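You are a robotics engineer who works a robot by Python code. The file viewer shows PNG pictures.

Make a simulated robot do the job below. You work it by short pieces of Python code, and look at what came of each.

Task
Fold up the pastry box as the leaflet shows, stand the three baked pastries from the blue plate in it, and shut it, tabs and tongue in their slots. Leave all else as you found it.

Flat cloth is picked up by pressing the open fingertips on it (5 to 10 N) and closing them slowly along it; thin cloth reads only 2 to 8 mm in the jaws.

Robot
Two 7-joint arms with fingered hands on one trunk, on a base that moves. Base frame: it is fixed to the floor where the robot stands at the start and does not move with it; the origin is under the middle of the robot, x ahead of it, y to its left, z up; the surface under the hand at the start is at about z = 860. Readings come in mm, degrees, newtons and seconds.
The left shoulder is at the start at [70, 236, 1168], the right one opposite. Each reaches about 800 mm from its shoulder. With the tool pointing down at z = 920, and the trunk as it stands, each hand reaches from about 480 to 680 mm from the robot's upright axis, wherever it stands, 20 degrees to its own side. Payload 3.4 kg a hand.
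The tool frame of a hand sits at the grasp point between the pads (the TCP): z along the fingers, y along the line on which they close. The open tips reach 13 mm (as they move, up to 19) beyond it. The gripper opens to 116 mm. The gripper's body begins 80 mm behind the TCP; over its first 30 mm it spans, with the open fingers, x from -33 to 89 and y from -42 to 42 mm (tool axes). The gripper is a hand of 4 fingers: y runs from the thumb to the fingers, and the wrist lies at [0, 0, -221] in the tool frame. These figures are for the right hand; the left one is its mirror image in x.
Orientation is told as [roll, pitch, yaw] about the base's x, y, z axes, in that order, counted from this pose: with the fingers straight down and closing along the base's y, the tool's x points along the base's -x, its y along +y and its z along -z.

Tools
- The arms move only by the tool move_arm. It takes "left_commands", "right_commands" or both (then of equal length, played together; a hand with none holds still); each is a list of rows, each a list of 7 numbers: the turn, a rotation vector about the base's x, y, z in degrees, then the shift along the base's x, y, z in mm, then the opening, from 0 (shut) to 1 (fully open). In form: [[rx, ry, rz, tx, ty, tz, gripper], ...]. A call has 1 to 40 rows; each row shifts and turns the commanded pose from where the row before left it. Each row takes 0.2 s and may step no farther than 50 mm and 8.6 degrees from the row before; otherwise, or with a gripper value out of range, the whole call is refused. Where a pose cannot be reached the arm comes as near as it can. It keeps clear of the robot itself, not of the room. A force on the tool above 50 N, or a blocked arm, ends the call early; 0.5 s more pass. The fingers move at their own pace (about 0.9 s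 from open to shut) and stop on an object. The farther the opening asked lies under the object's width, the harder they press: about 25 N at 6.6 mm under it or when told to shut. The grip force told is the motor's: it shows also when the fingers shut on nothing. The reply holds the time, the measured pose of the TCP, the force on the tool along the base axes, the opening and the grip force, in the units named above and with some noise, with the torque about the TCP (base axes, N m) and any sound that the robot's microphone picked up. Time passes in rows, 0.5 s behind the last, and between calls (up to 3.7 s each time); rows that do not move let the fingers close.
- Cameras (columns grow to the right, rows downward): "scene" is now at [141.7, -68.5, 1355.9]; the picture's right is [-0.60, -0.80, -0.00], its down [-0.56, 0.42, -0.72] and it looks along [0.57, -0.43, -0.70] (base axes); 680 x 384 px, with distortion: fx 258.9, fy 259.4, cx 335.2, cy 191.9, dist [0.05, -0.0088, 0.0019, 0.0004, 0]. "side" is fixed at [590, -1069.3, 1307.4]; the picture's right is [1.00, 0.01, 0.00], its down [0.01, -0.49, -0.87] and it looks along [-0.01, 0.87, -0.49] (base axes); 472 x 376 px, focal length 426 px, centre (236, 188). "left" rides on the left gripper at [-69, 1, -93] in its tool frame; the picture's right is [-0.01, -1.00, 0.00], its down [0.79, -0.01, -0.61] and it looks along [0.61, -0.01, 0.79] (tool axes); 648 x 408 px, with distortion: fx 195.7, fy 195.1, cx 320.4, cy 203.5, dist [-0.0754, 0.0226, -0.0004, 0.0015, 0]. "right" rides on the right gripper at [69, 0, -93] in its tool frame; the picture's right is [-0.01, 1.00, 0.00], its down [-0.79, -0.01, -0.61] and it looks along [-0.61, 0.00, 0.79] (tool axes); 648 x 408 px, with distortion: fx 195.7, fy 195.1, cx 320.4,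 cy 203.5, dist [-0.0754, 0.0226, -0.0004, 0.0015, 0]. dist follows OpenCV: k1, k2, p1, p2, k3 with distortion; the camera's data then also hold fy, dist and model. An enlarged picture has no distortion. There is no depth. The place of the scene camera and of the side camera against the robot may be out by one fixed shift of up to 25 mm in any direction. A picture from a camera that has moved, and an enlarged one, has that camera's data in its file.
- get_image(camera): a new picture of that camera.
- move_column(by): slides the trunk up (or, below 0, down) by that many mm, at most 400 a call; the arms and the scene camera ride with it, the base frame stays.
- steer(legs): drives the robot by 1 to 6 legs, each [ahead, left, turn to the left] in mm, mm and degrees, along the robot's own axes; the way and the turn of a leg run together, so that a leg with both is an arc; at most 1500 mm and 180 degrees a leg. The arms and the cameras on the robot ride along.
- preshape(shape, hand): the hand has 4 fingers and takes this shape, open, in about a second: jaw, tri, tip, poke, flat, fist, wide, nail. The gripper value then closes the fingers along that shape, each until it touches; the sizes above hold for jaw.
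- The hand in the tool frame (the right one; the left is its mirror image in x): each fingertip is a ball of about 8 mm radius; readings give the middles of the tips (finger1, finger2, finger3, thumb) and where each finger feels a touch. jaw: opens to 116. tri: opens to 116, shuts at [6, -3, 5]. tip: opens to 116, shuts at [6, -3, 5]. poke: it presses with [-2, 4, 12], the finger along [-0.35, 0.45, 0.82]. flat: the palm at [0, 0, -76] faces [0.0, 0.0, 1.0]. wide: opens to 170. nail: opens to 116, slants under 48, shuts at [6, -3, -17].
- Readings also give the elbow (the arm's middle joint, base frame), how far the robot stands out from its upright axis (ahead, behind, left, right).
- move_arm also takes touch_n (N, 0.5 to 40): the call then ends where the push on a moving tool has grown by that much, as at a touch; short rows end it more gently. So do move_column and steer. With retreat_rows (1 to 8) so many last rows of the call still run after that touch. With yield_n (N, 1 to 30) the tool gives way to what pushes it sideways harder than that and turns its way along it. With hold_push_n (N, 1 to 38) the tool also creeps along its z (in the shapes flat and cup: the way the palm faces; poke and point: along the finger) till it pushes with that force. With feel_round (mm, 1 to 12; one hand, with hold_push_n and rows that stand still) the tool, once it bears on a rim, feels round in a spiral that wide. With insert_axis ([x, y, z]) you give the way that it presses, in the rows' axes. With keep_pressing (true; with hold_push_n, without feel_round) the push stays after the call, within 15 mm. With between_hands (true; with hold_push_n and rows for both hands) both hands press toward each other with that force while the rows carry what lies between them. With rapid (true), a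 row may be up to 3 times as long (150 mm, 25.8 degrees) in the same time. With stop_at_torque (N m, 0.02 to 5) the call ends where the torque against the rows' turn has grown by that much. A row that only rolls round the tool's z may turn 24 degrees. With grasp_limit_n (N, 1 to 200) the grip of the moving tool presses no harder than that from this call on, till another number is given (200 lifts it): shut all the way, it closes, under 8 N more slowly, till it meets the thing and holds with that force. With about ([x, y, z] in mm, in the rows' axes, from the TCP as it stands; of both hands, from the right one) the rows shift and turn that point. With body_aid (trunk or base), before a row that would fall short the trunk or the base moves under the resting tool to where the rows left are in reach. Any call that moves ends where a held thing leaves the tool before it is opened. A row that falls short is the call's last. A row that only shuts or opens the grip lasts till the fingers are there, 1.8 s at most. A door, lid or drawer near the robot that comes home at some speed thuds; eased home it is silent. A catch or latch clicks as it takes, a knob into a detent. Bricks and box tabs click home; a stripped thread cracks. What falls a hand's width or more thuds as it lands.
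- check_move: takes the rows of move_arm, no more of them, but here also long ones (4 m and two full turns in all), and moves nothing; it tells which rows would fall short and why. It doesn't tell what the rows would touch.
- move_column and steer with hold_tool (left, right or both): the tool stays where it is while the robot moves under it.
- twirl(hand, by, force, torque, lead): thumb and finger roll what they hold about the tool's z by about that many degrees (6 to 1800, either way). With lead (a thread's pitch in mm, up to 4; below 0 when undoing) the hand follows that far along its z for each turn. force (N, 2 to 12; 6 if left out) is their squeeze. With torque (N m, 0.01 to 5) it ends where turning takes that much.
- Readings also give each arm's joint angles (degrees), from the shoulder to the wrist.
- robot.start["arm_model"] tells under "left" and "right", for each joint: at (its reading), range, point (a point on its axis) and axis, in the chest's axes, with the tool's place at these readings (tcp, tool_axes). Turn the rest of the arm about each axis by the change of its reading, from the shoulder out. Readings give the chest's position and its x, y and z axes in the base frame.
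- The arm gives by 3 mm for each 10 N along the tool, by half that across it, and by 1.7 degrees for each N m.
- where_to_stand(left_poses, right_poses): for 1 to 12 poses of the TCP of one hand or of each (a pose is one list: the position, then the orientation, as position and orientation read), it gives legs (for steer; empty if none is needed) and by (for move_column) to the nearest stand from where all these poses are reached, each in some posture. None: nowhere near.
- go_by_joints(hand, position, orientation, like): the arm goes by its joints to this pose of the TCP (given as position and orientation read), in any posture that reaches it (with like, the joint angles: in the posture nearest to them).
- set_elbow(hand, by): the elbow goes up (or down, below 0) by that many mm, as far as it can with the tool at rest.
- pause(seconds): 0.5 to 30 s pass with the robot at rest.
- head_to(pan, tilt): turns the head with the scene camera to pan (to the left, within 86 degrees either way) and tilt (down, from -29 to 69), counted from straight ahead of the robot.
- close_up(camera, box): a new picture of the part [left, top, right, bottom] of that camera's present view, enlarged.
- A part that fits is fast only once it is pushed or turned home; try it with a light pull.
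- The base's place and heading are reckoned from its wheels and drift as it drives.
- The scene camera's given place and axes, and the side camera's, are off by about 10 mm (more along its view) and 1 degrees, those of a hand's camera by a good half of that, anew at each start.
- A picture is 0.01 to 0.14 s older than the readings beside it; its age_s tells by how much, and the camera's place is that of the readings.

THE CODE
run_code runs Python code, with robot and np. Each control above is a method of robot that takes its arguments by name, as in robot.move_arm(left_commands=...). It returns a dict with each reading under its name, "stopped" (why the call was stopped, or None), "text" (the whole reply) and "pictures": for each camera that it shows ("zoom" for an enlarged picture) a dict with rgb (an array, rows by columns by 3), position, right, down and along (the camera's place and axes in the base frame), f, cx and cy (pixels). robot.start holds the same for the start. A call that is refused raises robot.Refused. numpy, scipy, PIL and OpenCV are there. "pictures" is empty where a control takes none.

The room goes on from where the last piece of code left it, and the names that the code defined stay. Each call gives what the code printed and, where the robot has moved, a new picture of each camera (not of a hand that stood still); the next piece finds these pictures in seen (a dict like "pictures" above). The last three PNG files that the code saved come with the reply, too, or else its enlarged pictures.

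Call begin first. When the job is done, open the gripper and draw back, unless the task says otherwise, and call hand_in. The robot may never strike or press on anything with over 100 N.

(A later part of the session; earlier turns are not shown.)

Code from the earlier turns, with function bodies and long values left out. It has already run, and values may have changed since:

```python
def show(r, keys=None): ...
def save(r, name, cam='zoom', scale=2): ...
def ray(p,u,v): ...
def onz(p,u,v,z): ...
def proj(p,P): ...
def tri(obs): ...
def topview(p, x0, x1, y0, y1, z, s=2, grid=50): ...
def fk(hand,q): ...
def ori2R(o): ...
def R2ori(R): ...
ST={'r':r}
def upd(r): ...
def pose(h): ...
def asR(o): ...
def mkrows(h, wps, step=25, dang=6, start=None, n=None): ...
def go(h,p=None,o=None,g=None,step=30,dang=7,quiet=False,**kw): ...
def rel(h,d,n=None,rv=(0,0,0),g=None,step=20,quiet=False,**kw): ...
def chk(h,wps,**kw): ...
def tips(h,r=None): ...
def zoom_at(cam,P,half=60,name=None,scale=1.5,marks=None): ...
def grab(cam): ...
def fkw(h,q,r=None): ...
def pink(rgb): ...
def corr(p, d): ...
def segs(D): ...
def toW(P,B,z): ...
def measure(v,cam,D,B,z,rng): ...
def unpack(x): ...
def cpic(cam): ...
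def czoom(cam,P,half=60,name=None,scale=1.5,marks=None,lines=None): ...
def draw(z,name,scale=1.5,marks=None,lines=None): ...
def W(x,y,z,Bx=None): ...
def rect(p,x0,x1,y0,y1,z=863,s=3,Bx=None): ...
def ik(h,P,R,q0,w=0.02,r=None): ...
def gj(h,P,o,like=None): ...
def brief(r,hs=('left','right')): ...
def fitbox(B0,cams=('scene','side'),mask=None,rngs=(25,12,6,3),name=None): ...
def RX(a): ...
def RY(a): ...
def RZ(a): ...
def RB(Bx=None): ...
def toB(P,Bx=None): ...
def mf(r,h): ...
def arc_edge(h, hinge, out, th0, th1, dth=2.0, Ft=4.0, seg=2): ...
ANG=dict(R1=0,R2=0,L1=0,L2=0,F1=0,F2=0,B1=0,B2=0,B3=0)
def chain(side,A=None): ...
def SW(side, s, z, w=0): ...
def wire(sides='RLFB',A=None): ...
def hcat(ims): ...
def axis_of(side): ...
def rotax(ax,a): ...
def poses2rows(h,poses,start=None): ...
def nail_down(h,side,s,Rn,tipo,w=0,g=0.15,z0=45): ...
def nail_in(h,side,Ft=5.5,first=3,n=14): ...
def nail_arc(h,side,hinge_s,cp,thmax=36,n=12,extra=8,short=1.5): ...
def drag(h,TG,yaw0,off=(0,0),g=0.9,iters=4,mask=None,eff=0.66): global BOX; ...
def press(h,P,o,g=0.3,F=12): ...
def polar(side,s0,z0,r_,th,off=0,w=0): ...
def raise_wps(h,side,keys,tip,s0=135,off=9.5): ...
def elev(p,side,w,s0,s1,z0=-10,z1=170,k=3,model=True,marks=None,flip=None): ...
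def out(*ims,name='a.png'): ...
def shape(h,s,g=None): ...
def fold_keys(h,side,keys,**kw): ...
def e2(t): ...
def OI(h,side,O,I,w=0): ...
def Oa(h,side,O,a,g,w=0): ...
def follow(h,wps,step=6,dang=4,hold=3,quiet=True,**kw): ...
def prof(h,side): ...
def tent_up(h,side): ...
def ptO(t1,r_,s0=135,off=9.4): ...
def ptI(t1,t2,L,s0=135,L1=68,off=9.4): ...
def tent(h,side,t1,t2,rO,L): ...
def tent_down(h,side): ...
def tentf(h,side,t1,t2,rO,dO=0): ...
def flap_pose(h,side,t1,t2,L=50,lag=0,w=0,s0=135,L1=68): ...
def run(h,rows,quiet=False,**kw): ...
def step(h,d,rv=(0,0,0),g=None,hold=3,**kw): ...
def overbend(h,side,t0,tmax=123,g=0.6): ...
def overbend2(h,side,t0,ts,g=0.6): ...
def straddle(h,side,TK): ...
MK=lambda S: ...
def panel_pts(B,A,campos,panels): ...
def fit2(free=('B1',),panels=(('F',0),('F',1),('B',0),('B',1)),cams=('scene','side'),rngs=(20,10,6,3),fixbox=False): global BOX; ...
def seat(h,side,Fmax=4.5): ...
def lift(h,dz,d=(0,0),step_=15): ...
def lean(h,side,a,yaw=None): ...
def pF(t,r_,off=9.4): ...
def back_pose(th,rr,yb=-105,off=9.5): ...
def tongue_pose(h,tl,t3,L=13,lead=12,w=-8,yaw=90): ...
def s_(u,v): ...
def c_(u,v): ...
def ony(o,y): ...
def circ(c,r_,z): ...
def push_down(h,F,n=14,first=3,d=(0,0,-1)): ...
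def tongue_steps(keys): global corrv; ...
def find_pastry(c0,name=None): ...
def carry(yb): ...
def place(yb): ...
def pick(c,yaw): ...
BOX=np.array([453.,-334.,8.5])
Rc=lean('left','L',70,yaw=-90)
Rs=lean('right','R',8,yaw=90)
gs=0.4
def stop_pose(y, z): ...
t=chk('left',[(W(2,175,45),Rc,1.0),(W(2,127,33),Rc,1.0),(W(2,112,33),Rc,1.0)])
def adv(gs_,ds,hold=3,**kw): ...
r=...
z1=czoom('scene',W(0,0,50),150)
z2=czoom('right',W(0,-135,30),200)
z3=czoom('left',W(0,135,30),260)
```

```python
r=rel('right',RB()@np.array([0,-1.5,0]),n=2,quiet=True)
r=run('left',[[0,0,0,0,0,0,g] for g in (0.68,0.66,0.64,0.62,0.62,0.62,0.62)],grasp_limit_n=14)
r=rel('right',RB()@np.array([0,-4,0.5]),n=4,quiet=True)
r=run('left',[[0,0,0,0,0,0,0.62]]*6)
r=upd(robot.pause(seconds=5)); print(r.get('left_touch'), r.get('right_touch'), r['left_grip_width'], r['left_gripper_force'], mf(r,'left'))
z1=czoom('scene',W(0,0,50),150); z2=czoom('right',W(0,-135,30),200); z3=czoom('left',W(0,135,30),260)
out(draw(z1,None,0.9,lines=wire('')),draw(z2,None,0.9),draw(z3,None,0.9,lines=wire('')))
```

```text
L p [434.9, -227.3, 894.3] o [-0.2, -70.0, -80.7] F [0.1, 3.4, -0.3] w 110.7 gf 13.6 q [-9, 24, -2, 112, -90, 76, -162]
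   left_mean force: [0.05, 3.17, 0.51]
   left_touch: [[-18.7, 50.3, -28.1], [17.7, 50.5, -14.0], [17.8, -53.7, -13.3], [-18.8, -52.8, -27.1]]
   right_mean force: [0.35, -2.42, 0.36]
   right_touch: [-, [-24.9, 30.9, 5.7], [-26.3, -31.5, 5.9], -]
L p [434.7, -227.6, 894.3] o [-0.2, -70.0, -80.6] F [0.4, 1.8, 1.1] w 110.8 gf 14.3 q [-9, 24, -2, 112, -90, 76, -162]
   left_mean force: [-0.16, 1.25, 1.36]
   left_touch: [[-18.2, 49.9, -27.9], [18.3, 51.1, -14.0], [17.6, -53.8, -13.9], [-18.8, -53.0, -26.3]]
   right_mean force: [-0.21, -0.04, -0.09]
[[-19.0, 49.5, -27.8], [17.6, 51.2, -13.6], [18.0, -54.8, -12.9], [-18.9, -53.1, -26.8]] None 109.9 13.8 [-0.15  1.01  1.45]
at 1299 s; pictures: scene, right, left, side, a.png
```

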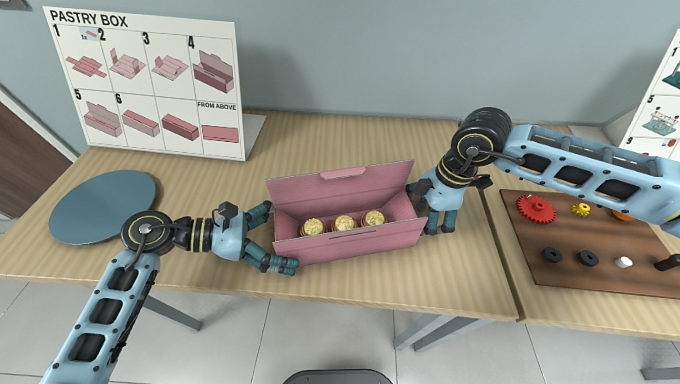

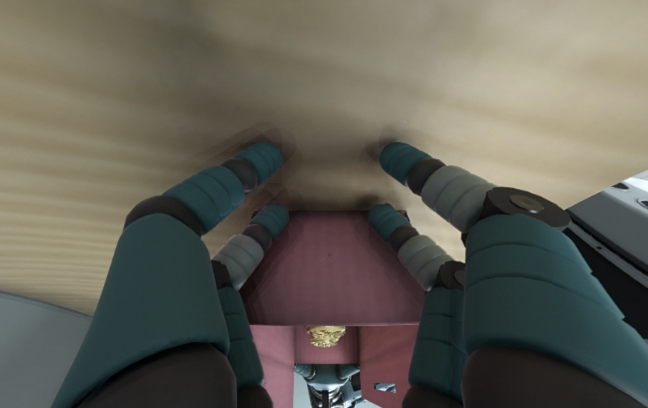

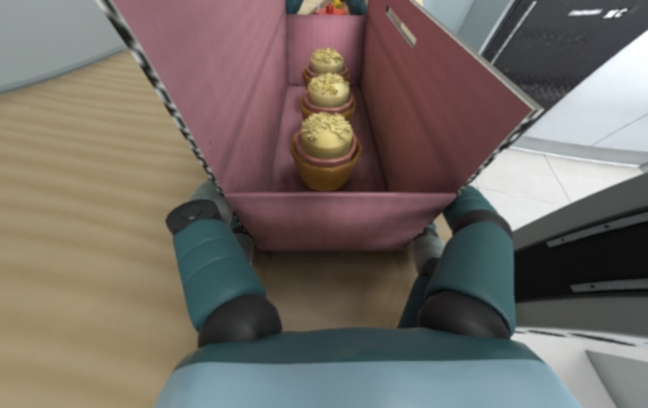

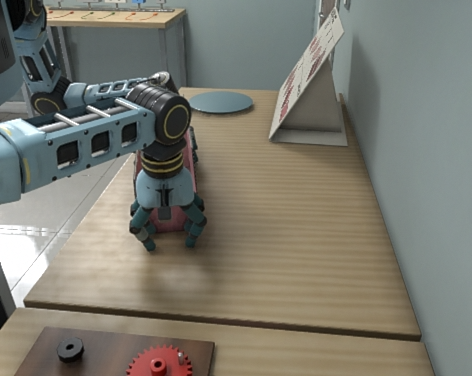

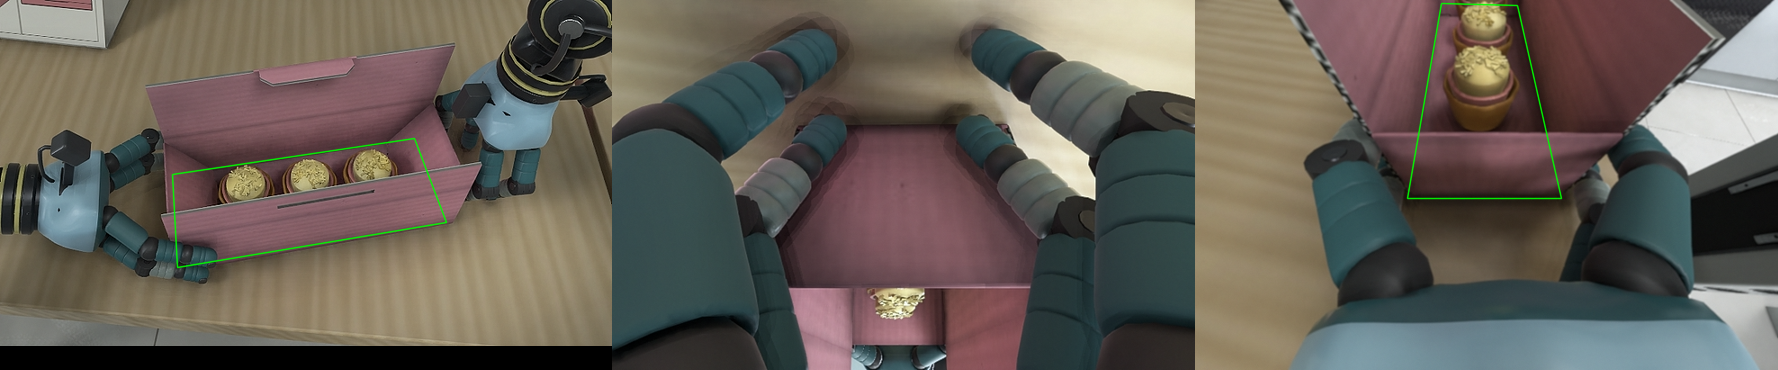

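```python
r=follow('right',[(stop_pose(-175,25),Rs,gs),(stop_pose(-190,190),Rs,0.2)],step=12,quiet=False)
r=follow('right',[(W(-70,-120,230),lean('right','F',18),0.2)],step=20,quiet=False)
ANG.update(F1=91,B1=91)
Vs=fit2(free=('B1','F1'),rngs=(10,6,3),cams=('scene','side'))
print(toB(tips('left')).round(1).tolist(), r.get('left_touch'))
z1=czoom('scene',W(0,0,50),120); z2=czoom('side',W(0,-100,70),90)
out(draw(z1,None,1.0,lines=wire('FB')),draw(z2,None,1.0,lines=wire('FB')),elev(z2,'B',-135,-100,100,k=2.2))
```

```text
R p [486.9, -541.3, 1051.2] o [-0.2, -7.8, 99.8] F [0.8, -0.1, -0.3] w 22.6 gf 0.0 q [84, 57, -68, 108, -82, 102, 42]
   left_mean force: [-0.32, 1.04, 1.34]
   left_touch: [[-19.2, 49.9, -26.9], [18.4, 50.5, -14.0], [18.0, -54.0, -13.2], [-19.1, -52.8, -26.6]]
   right_mean force: [-0.42, -0.27, 0.51]
R p [402.4, -464.3, 1090.5] o [-18.0, 0.1, 99.4] F [-0.4, -0.3, -0.4] w 22.6 gf 0.0 q [92, 53, -66, 138, -88, 102, 74]
   left_mean force: [0.12, 0.52, 0.79]
   left_touch: [[-18.9, 50.9, -28.1], [18.1, 50.7, -14.9], [18.7, -54.3, -13.3], [-18.7, -52.5, -26.8]]
   right_mean force: [-0.21, 0.05, 0.2]
box [ 451.3 -340.    10. ] {'B1': 91.3, 'F1': 91.9} n 101 med 0.3
[[62.1, 102.7, 49.1], [62.2, 114.3, 12.7], [-61.2, 116.8, 13.4], [-61.1, 105.8, 48.7]] [[-18.9, 50.9, -28.1], [18.1, 50.7, -14.9], [18.7, -54.3, -13.3], [-18.7, -52.5, -26.8]]
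at 1306 s; pictures: scene, right, side, a.png
```

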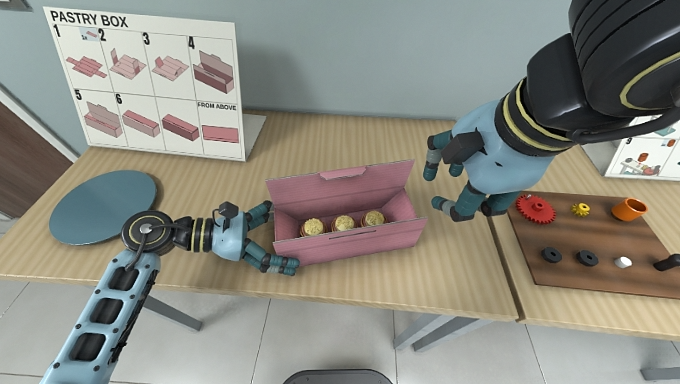

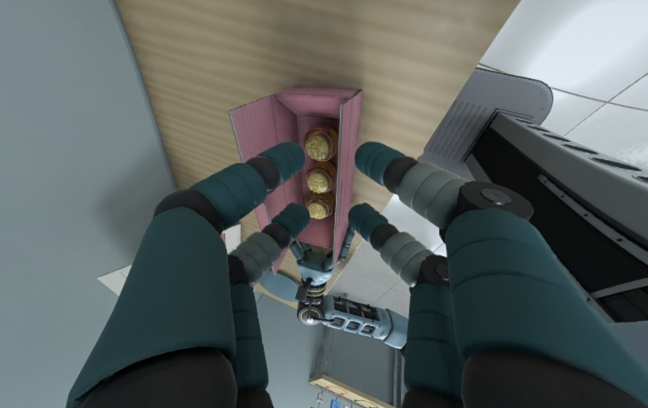

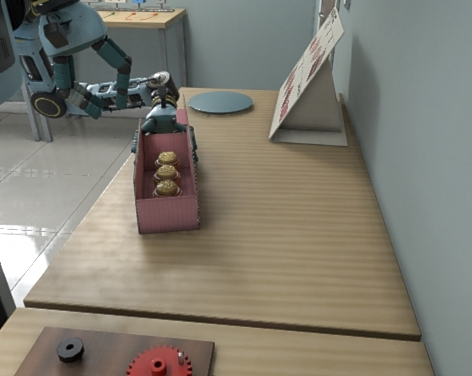

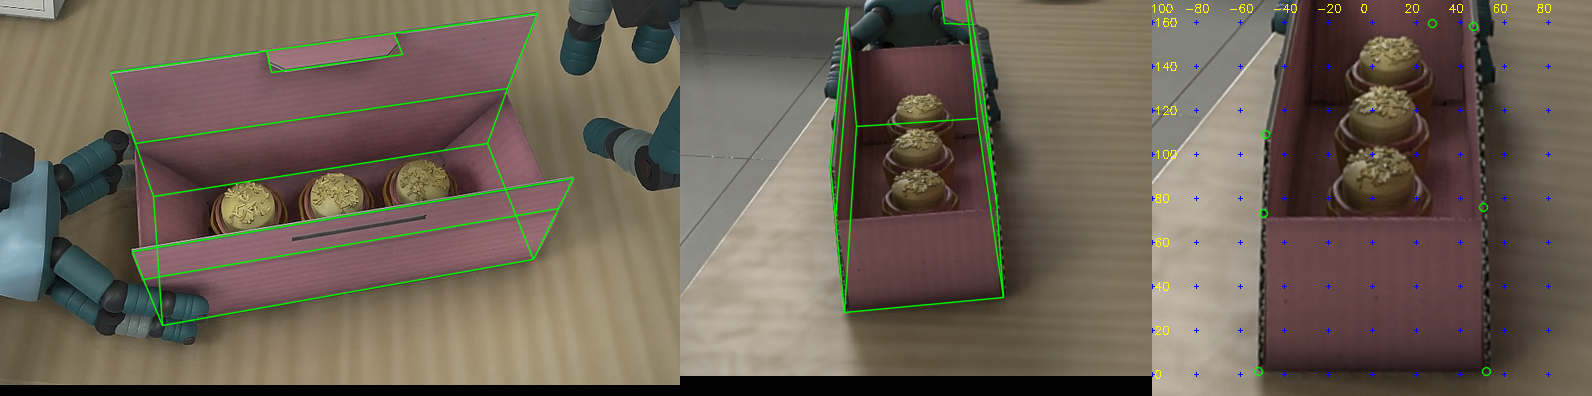

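```python
gl=0.2; YL=55
def lipP(sz,a=18,y=None,g=None):
    # pose that puts the rear pair of balls at (outward s, z) of the front side
    g=gl if g is None else g; y=YL if y is None else y
    R=lean('right','F',a); outw=axis_of('F')[1]
    v=[R@np.array([0,s*(58*g+8),4.5]) for s in(1,-1)]; v=max(v,key=lambda q:q@outw)
    return SW('F',sz[0],sz[1],y)-v,R,g
def lipS(t1,t2,L=28,off=9.4): return ptI(t1,t2,L,52,71.5,off)
wps=[lipP((75,190)),lipP((68,125)),lipP(lipS(91.5,-8,28))]
print(chk('right',wps+[lipP(lipS(91.5,45)),lipP(lipS(91.5,88))]))
r=follow('right',wps,step=12,quiet=False)
print(prof('right','F'),lipS(91.5,-8))
for t2 in (8,20,32,45):
    r=follow('right',[lipP(lipS(91.5,t2-5)),lipP(lipS(91.5,t2))],step=2,hold=3)
    print(t2,prof('right','F'),'R',(mf(r,'right')@RB()).round(1),'L',(mf(r,'left')@RB()).round(1),r.get('right_touch'))
    if r['stopped']: break
ANG['F2']=45
z1=czoom('scene',W(0,0,50),120); z2=czoom('side',W(0,-100,80),90); z3=czoom('left',W(0,100,70),260)
out(draw(z1,None,0.9,lines=wire('FB')),draw(z2,None,0.9,lines=wire('FB')),draw(z3,None,0.9,lines=wire('FB')))
```

```text
every row is in reach
every row is in reach
right fingertips at the last pose, as now bent (base frame): [[423.0, -308.0, 943.0], [416.0, -271.0, 944.0], [452.0, -265.0, 956.0], [460.0, -302.0, 955.0]]
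R p [395.9, -293.7, 971.2] o [-17.9, 0.1, 99.9] F [0.3, 0.4, -0.8] w 22.6 gf 0.0 q [91, 15, -92, 121, -108, 90, 96]
   left_mean force: [-0.01, -0.53, 1.93]
   left_touch: [[-18.5, 50.3, -28.2], [18.1, 51.3, -14.2], [18.8, -53.8, -13.2], [-18.4, -52.8, -26.9]]
   right_mean force: [0.05, 0.21, -0.2]
[[62.9, 100.9], [26.8, 112.6]] [62.63761362 99.73140049]
8 [[55.1, 101.0], [17.9, 113.8]] R [-1.1  0.  -0.2] L [ 0.  -0.6  1.9] [[18.7, 13.2, 7.4], [-19.6, 13.1, 6.6], None, None]
20 [[49.5, 101.7], [11.4, 113.9]] R [-3.6  0.5  0.8] L [ 2.7 -1.2  1.8] [[18.8, 15.2, 6.3], [-18.7, 15.5, 8.1], None, None]
32 [[45.0, 101.1], [7.7, 113.7]] R [-6.5 -1.1  0.4] L [ 4.8 -0.2  2.2] [[17.8, 13.3, 8.2], [-19.3, 15.3, 8.2], None, None]
45 [[38.6, 99.5], [1.2, 111.9]] R [-9.4 -2.8  2.7] L [6.9 1.4 1.4] [[18.4, 15.2, 8.7], [-19.3, 15.7, 9.0], None, None]
at 1319 s; pictures: scene, right, side, a.png
```

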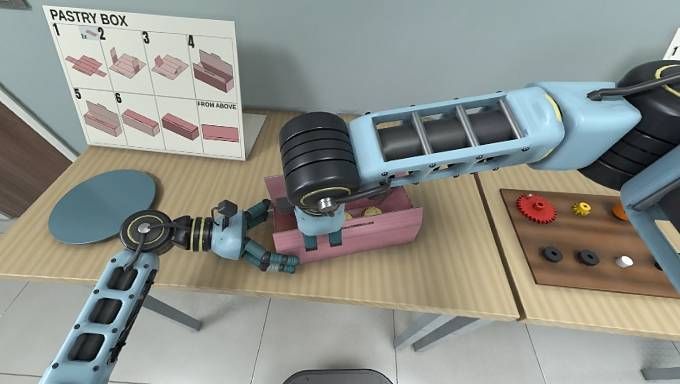

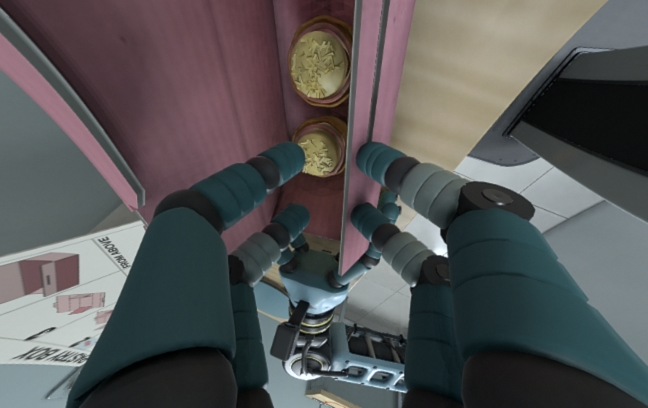

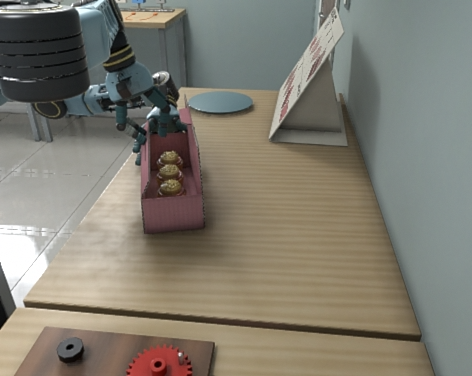

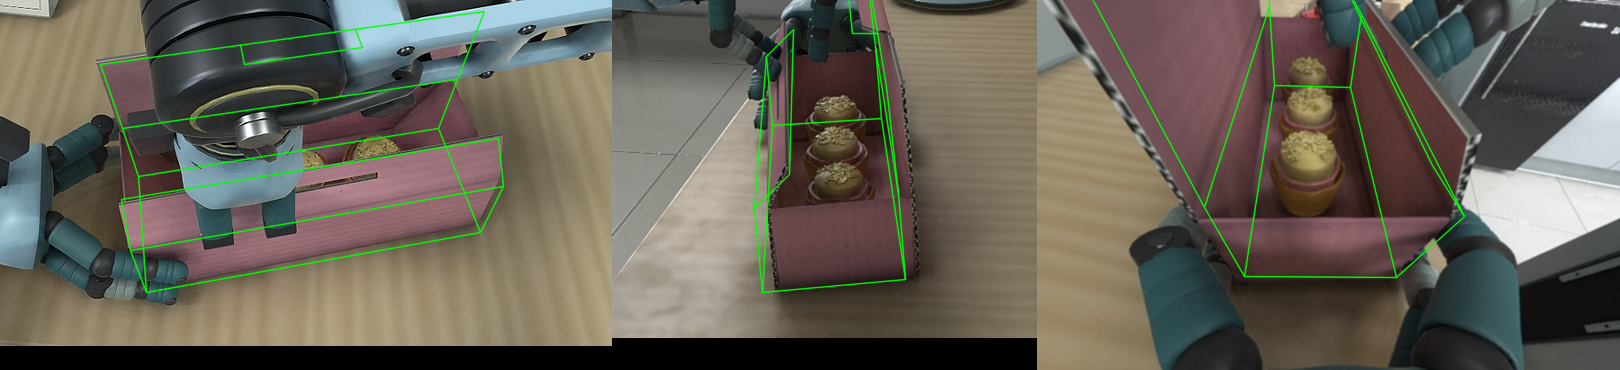

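```python
B0=BOX.copy(); ANG['F2']=25; BOX=BOX+[7,0,1]
Vs=fit2(free=('B1','F1','F2'),rngs=(10,6,3),cams=('scene','side','right'))
z2=czoom('side',W(0,-135,60),60); z3=czoom('right',W(-40,60,80),200)
print(toB(tips('left')).round(1).tolist(), prof('right','F'), ST['r'].get('left_touch'))
out(elev(z2,'B',-135,-80,80,z1=130,k=4.5),draw(z3,None,1.4,lines=wire('FB')))
```

```text
box [ 456.9 -337.4   11.3] {'B1': 91.2, 'F1': 90.6, 'F2': 30.3} n 104 med 0.42
[[62.7, 100.7, 49.2], [63.4, 113.7, 12.7], [-60.4, 116.4, 13.4], [-60.8, 105.2, 49.4]] [[43.3, 99.5], [5.9, 111.9]] [[-18.5, 51.4, -28.1], [17.9, 52.5, -14.8], [18.4, -53.2, -11.4], [-18.9, -52.3, -25.7]]
at 1319 s; pictures: a.png
```

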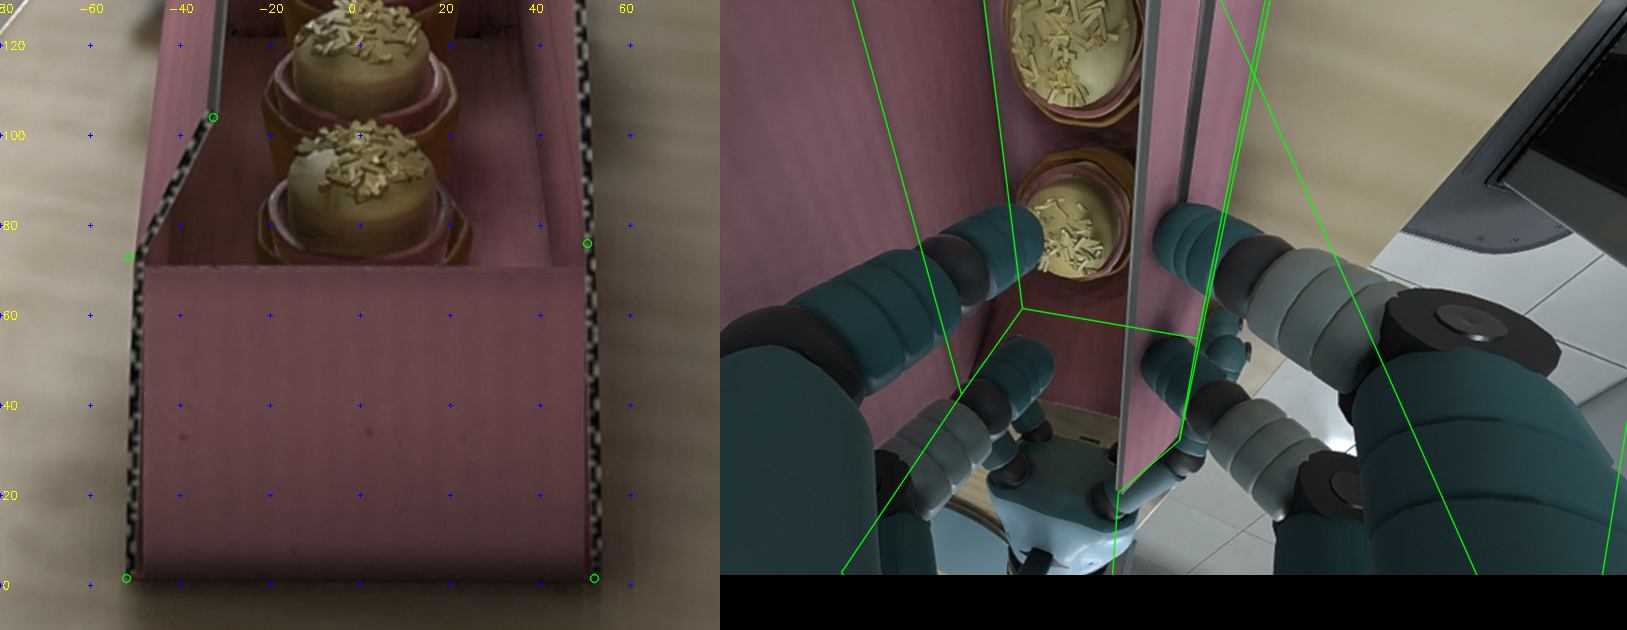

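```python
for t2,L in ((40,26),(50,25),(60,24.5),(70,24.5)):
    r=follow('right',[lipP(lipS(91.0,t2-5,L+0.3)),lipP(lipS(91.0,t2,L))],step=2,hold=3)
    print(t2,prof('right','F'),'R',(mf(r,'right')@RB()).round(1),'L',(mf(r,'left')@RB()).round(1),r.get('right_touch'))
    if r['stopped'] or np.linalg.norm(mf(r,'right'))>15: break
ANG['F2']=t2
Vs=fit2(free=('B1','F1','F2'),rngs=(10,6,3),cams=('scene','side','right'))
z2=czoom('side',W(0,-135,60),60); z3=czoom('right',W(-40,60,80),200)
print(toB(tips('left')).round(1).tolist(), prof('right','F'), ST['r'].get('left_touch'))
out(elev(z2,'B',-135,-80,80,z1=130,k=4.5),draw(z3,None,1.4,lines=wire('FB')))
```

```text
40 [[40.3, 99.8], [4.1, 111.3]] R [-9.  -3.2  3.8] L [7.  1.3 1.1] [[18.8, 15.2, 9.0], [-17.4, 17.5, 10.6], None, None]
50 [[37.3, 95.9], [0.4, 108.2]] R [-8.7 -3.4  6.2] L [7.9 1.8 0.8] [[18.3, 15.7, 9.7], [-17.7, 20.9, 12.8], None, None]
60 [[31.7, 92.9], [-5.0, 104.8]] R [-8.  -0.4  8. ] L [7.6 0.3 0.4] [None, [-16.7, 22.0, 14.2], None, None]
70 [[29.8, 91.0], [-6.2, 102.5]] R [-8.2 -1.2  7.6] L [7.6 1.2 0.8] [None, [-17.0, 21.7, 14.5], None, None]
box [ 457.5 -336.9   11.4] {'B1': 91.6, 'F1': 92.2, 'F2': 67.3} n 85 med 0.33
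[[61.0, 101.3, 49.4], [61.7, 114.6, 13.1], [-62.5, 116.5, 13.6], [-62.4, 105.5, 49.0]] [[30.5, 91.0], [-5.5, 102.5]] [[-18.7, 50.8, -28.3], [18.1, 52.2, -14.9], [18.4, -52.5, -11.4], [-18.4, -52.7, -25.7]]
at 1325 s; pictures: scene, right, side, a.png
```

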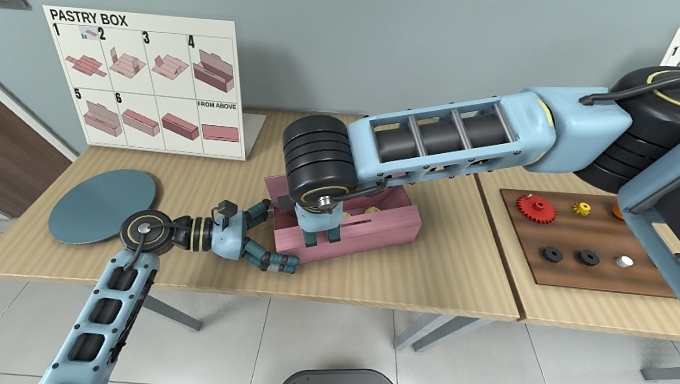

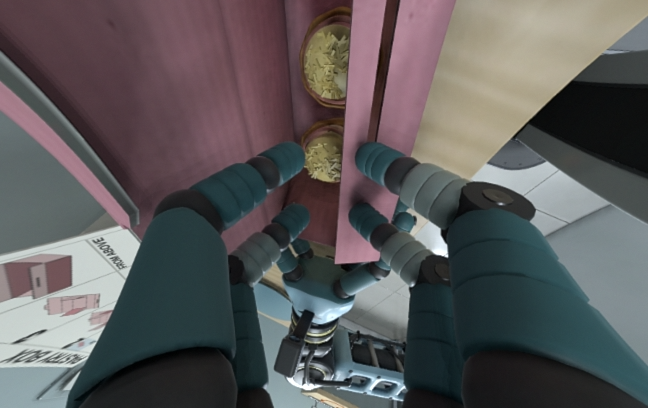

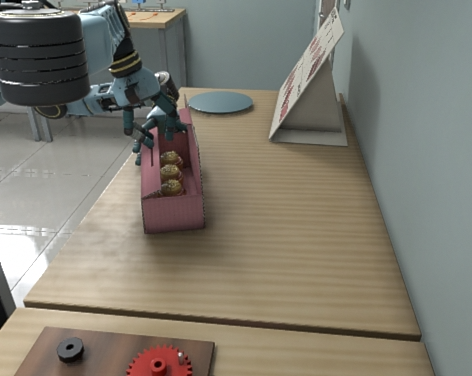

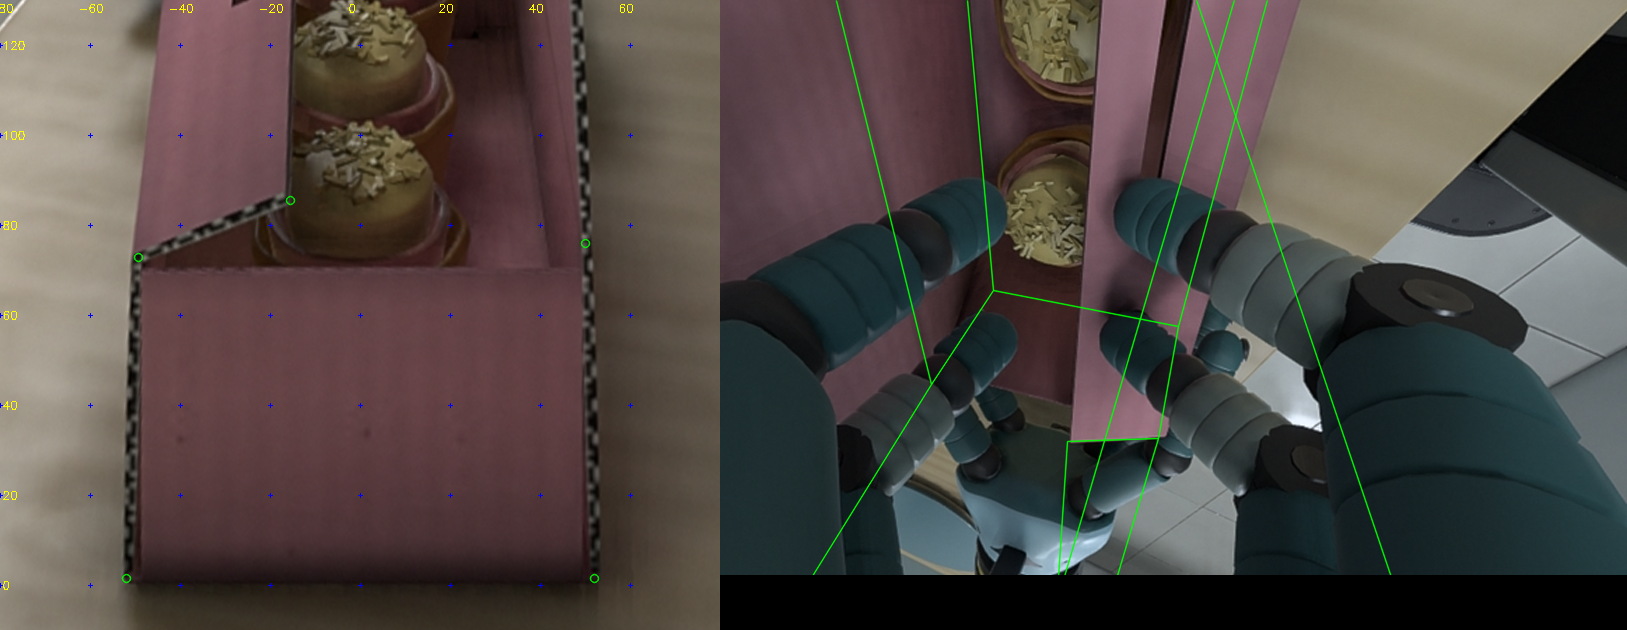

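```python
for s,zz in ((29.5,88.5),(29,86),(28.5,84),(28.5,82.5),(28.5,81.5),(28.5,80.5)):
    r=follow('right',[lipP((s,zz))],step=1.5,hold=4)
    F=mf(r,'right')@RB()
    print(zz,prof('right','F'),'R',F.round(1),'L',(mf(r,'left')@RB()).round(1),r.get('right_touch'))
    if r['stopped'] or F[2]>14: break
ANG['F2']=88
Vs=fit2(free=('B1','F1','F2'),rngs=(10,6,3),cams=('scene','side','right'))
z2=czoom('side',W(0,-135,60),60); z3=czoom('right',W(-40,60,80),200)
print(toB(tips('left')).round(1).tolist(), prof('right','F'), ST['r'].get('left_touch'))
out(elev(z2,'B',-135,-80,80,z1=130,k=4.5),draw(z3,None,1.4,lines=wire('FB')))
```

```text
88.5 [[27.8, 87.7], [-8.9, 99.2]] R [-5.1  0.6  6.8] L [6.7 0.5 1.1] [[13.7, 20.7, 13.7], [-18.1, 18.2, 12.5], None, None]
86 [[27.5, 86.2], [-8.6, 98.2]] R [-1.9  0.1  6.8] L [5.8 0.4 1.4] [[14.3, 22.0, 14.2], [-22.8, 20.3, 14.5], None, None]
84 [[27.0, 84.8], [-9.6, 96.4]] R [0.4 1.5 6.6] L [ 4.4 -0.2  1.9] [None, [-15.6, 19.3, 14.0], None, None]
82.5 [[28.7, 82.2], [-7.8, 94.2]] R [ 1.3 -0.5  6.6] L [ 3.1 -0.1  1.7] [None, [-22.0, 20.8, 14.2], None, None]
81.5 [[27.6, 80.8], [-8.9, 92.9]] R [1.1 0.2 7.4] L [ 2.5 -0.4  1.6] [[21.3, 22.2, 13.8], [-20.3, 20.9, 13.5], None, None]
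80.5 [[28.2, 80.9], [-8.5, 92.7]] R [ 1.1 -0.7  8.2] L [ 2.5 -0.1  1.8] [[17.8, 21.3, 12.9], [-21.9, 20.5, 13.4], None, None]
box [ 453.3 -339.2   11.3] {'B1': 91.3, 'F1': 92.9, 'F2': 90.2} n 75 med 0.35
[[63.3, 103.3, 48.5], [63.8, 114.9, 13.3], [-59.6, 119.4, 13.5], [-61.5, 108.2, 48.6]] [[23.7, 80.9], [-13.0, 92.7]] [[-18.6, 50.6, -28.1], [17.5, 51.4, -13.9], [18.2, -53.5, -11.5], [-19.3, -53.5, -25.7]]
at 1334 s; pictures: scene, right, side, a.png
```

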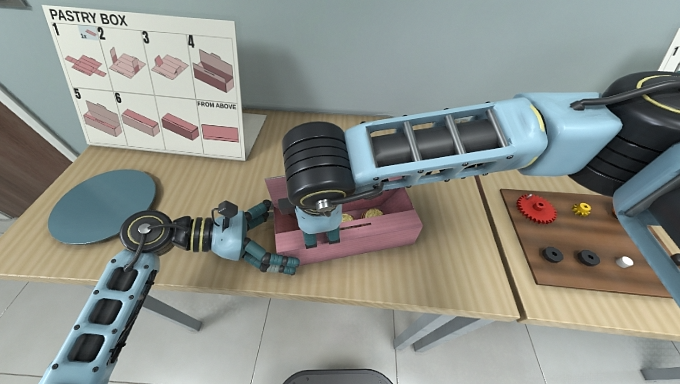

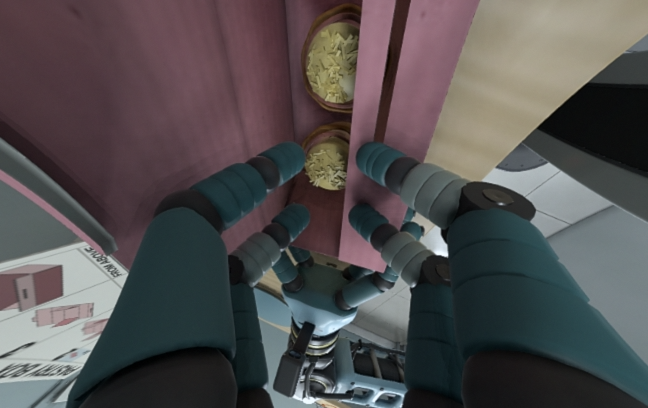

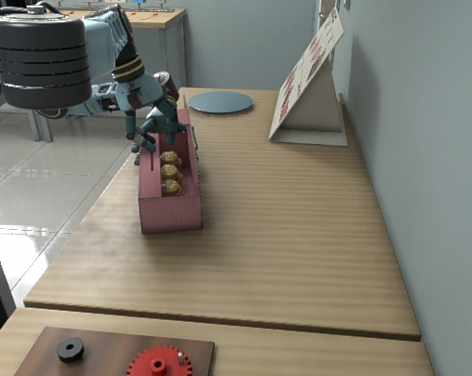

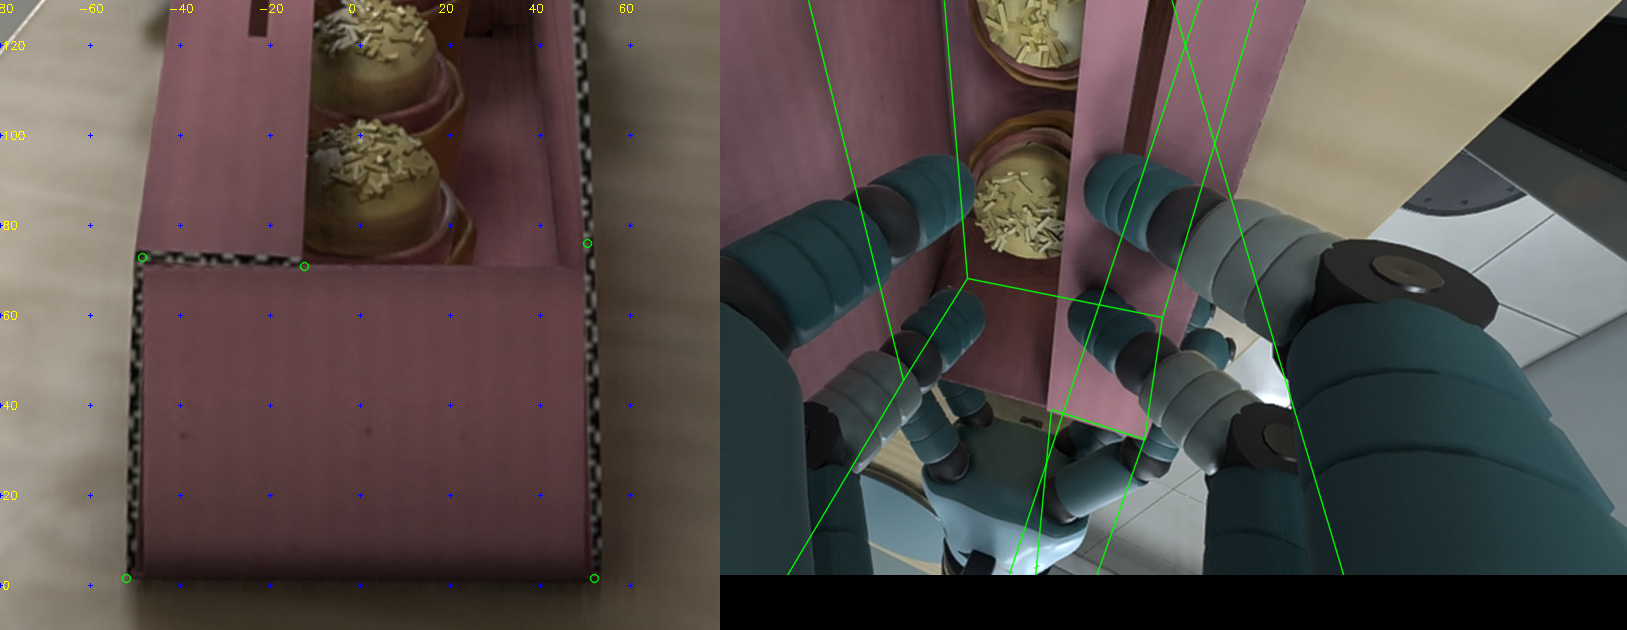

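```python
r=follow('right',[lipP((26,92)),lipP((32,105))],step=2.5,hold=2)
if r['stopped']: r=follow('right',[lipP((32,105))],step=2.5,hold=2)
r=follow('right',[lipP((55,150)),lipP((55,200))],step=12,hold=2)
Rl=RB()@ori2R([0,0,180])
def lidP(sz,y=55,g=0.3,R=None):
    R=Rl if R is None else R; outw=axis_of('B')[1]
    v=[R@np.array([s*19,0,4.5]) for s in(1,-1)]; v=min(v,key=lambda q:q@outw)
    return SW('B',sz[0],sz[1],y)-v,R,g
def lidS(t1,t2,L=68,off=9.4): return ptI(t1,t2,L,52,74.5,off)
ANG['F2']=64
Vs=fit2(free=('B1','F1','F2'),rngs=(10,6,3),cams=('scene','side'))
Rl=RB()@ori2R([0,0,180])
wps=[lidP((0,200),40),lidP((75,195),40),lidP((70,150),40)]
print(chk('right',wps+[lidP(lidS(91.3,0),40),lidP(lidS(91.3,70),40)]))
z2=czoom('side',W(0,-135,80),75)
print(toB(tips('left')).round(1).tolist(), prof('right','F'), ST['r'].get('left_touch'))
out(elev(z2,'B',-135,-80,80,z1=170,k=3.5))
```

```text
box [ 450.4 -340.4   10.9] {'B1': 91.2, 'F1': 92.3, 'F2': 66.1} n 89 med 0.42
every row is in reach
every row is in reach
right fingertips at the last pose, as now bent (base frame): [[473.0, -316.0, 967.0], [436.0, -324.0, 967.0], [428.0, -286.0, 968.0], [465.0, -277.0, 967.0]]
[[64.2, 102.1, 48.6], [65.0, 113.9, 12.8], [-58.0, 118.1, 13.2], [-59.2, 107.1, 48.8]] [[50.3, 199.9], [14.2, 212.0]] [[-18.5, 50.1, -28.0], [18.1, 50.8, -14.3], [17.7, -54.2, -12.6], [-19.2, -53.5, -26.2]]
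at 1339 s; pictures: scene, right, side, a.png
```

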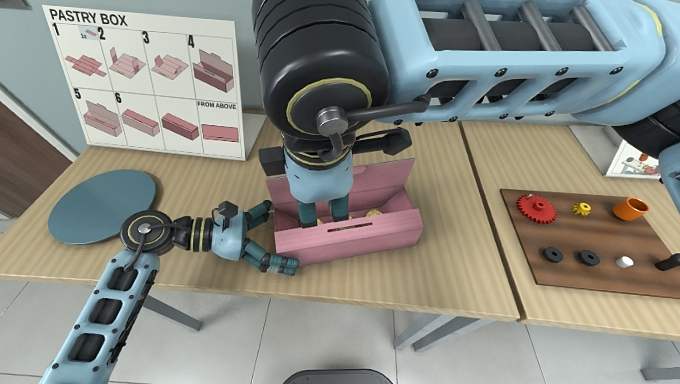

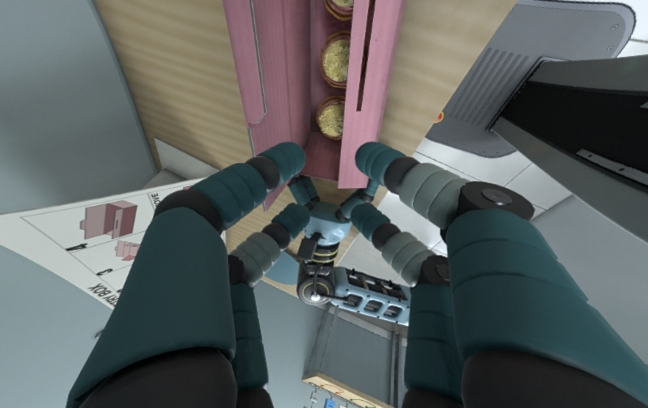

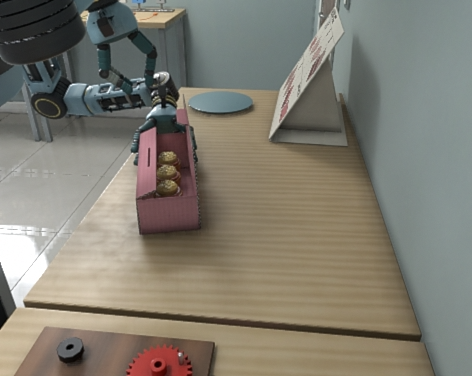

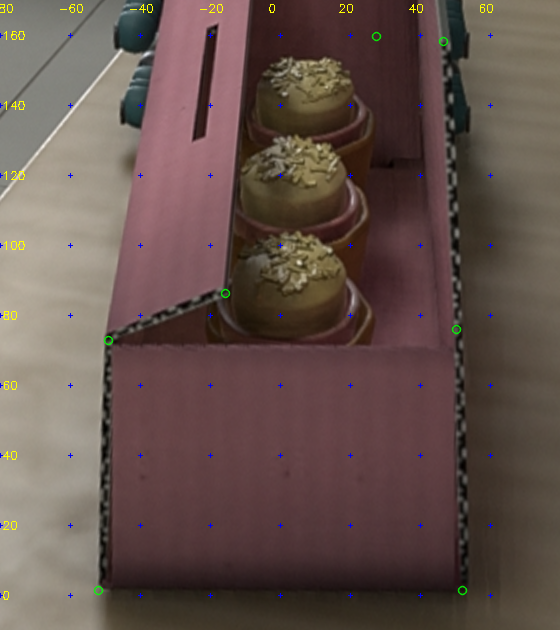

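```python
r=follow('right',wps,step=15,dang=7,quiet=False)
print(toB(tips('right')).round(1).tolist())
for t2,L in ((0,69),(12,68),(24,67),(36,66),(48,65),(58,64),(66,64)):
    r=follow('right',[lidP(lidS(91.3,t2-5,L+0.4),40),lidP(lidS(91.3,t2,L),40)],step=4,hold=3)
    T=toB(tips('right'))
    print(t2,T[np.argmin(T[:,0])].round(1),'R',(mf(r,'right')@RB()).round(1),'L',(mf(r,'left')@RB()).round(1),r.get('right_touch'))
    if r['stopped'] or np.linalg.norm(mf(r,'right'))>9: break
ANG['B2']=t2
Vs=fit2(free=('B1','F1','F2','B2'),rngs=(10,6,3),cams=('scene','side'))
z2=czoom('side',W(0,-135,80),75); z3=czoom('left',W(0,60,90),200)
out(elev(z2,'B',-135,-80,80,z1=170,k=3.5),draw(z3,None,1.4,lines=wire('FB')))
```

```text
R p [527.9, -283.9, 1013.8] o [0.0, 0.1, -168.9] F [0.0, -0.7, 0.0] w 32.6 gf 0.1 q [92, 4, -84, 72, -90, 97, -34]
   left_mean force: [-0.06, -0.57, 1.96]
   left_touch: [[-19.0, 49.7, -28.1], [17.6, 51.4, -13.7], [18.0, -53.9, -13.0], [-19.7, -52.6, -26.4]]
   right_mean force: [0.13, 0.1, 0.03]
[[106.0, 15.5, 149.0], [67.7, 15.8, 148.7], [68.4, 66.9, 148.4], [105.5, 66.4, 148.3]]
0 [ 59.6  14.1 145.2] R [ 0.   0.2 -0.3] L [ 0.4 -0.2  1.9] None
12 [ 43.2  13.8 146. ] R [ 2.9 -0.2  0. ] L [-1.7 -0.9  2.3] [None, [-26.4, 25.7, 5.7], [-23.2, -26.4, 10.3], None]
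24 [ 31.4  15.4 139.6] R [ 3.3 -0.9  2.4] L [-1.8  0.2  2.2] [None, None, [-23.0, -27.2, 14.4], None]
36 [ 18.3  13.2 133.2] R [ 3.6 -0.7  1.3] L [-3.   0.3  2.5] [None, None, [-22.8, -29.4, 14.3], None]
48 [  6.1  15.1 124.1] R [ 3.4 -0.2  1.7] L [-2.6 -0.1  2. ] [None, [-22.5, 27.8, 14.6], [-22.6, -27.5, 12.5], None]
58 [ -0.3  64.1 118.1] R [2.8 0.2 2.2] L [-2.7 -0.   1.6] [None, None, [-22.2, -27.0, 13.7], None]
66 [ -6.6  64.7 108.7] R [ 1.5 -0.   2.5] L [-1.9 -0.   1.2] [None, [-23.3, 27.5, 14.3], [-22.9, -27.6, 14.2], None]
box [ 450.  -339.7    9.8] {'B1': 91.4, 'F1': 90.6, 'F2': 66.5, 'B2': 68.2} n 101 med 0.31
at 1357 s; pictures: scene, right, side, a.png
```

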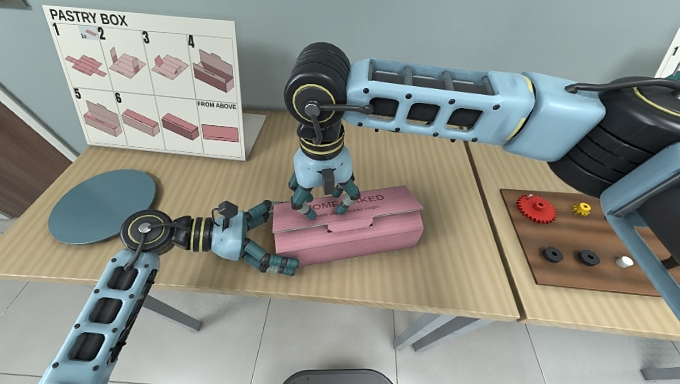

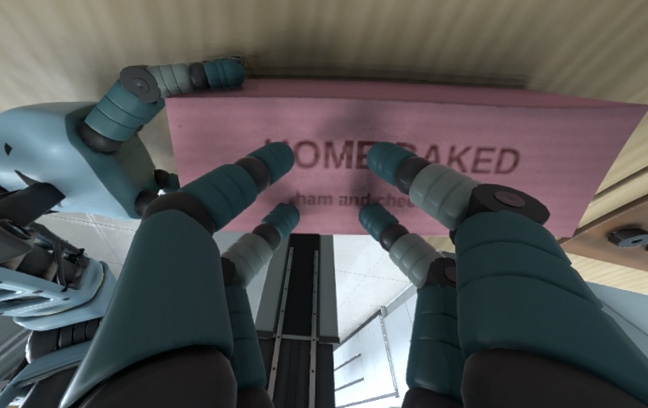

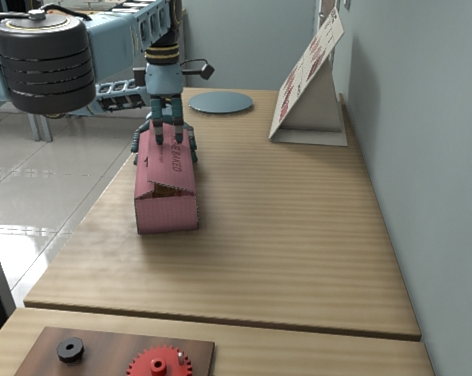

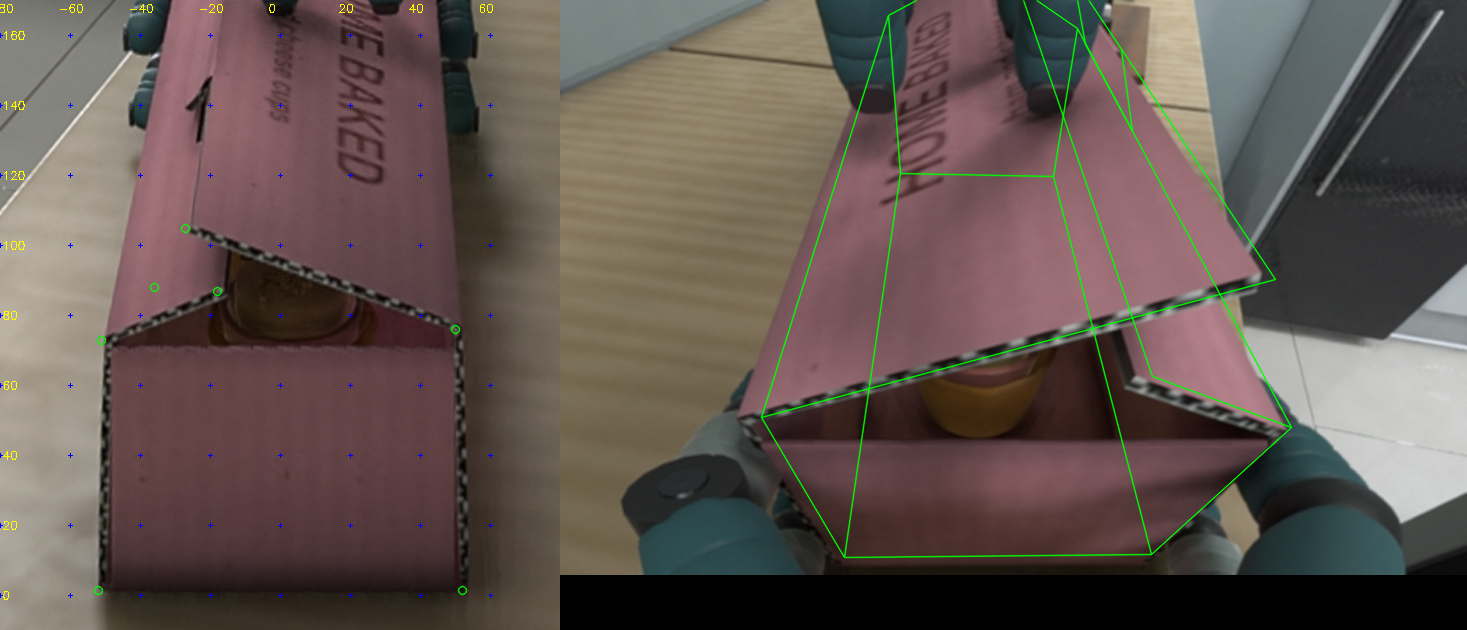

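```python
r=follow('right',[lidP(lidS(91.3,55,64),40),lidP(lidS(91.3,44,64),40),lidP(lidS(91.3,36,66),40)],step=4,hold=2)
if r['stopped']: r=follow('right',[lidP(lidS(91.3,36,66),40)],step=4,hold=2)
r=follow('right',[lidP((20,185),40)],step=10,hold=2)
Rs2=lean('right','R',33,yaw=180)
def stop2(y,z,g=0.0):
    v=[Rs2@np.array([0,s*(58*g+8),4.5]) for s in(1,-1)]; v=max(v,key=lambda q:q@(RB()@np.array([0,1.,0])))
    return W(0,y,z)-v,Rs2,g
wps=[(W(0,-190,190),lean('right','R',15,yaw=180),0.0),stop2(-185,80),stop2(-160,24)]
print(chk('right',wps+[stop2(-146,20)]))
r=follow('right',wps[:1],step=20,dang=6,quiet=False)
ANG['B2']=45
Vs=fit2(free=('B1','F1','F2','B2'),rngs=(10,6,3),cams=('scene','side'))
z2=czoom('side',W(0,-135,80),75); z3=czoom('left',W(0,60,90),200)
out(elev(z2,'B',-135,-80,80,z1=170,k=3.5),draw(z3,None,1.4,lines=wire('FB')))
```

```text
every row is in reach
every row is in reach
right fingertips at the last pose, as now bent (base frame): [[499.0, -506.0, 862.0], [462.0, -513.0, 862.0], [455.0, -470.0, 890.0], [492.0, -465.0, 889.0]]
R p [483.6, -526.8, 1051.2] o [-15.1, 0.2, -170.3] F [-0.7, -0.2, 0.3] w 0.0 gf 14.1 q [84, 59, -70, 108, -77, 96, -50]
   left_mean force: [-0.37, 0.7, 1.03]
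   left_touch: [[-18.2, 49.8, -28.8], [17.8, 51.0, -13.8], [17.4, -54.3, -13.2], [-19.2, -52.5, -26.0]]
   right_mean force: [0.02, -0.01, 0.05]
box [ 451.3 -339.1   10. ] {'B1': 91.6, 'F1': 92.0, 'F2': 71.8, 'B2': 40.9} n 99 med 0.4
at 1365 s; pictures: scene, right, side, a.png
```

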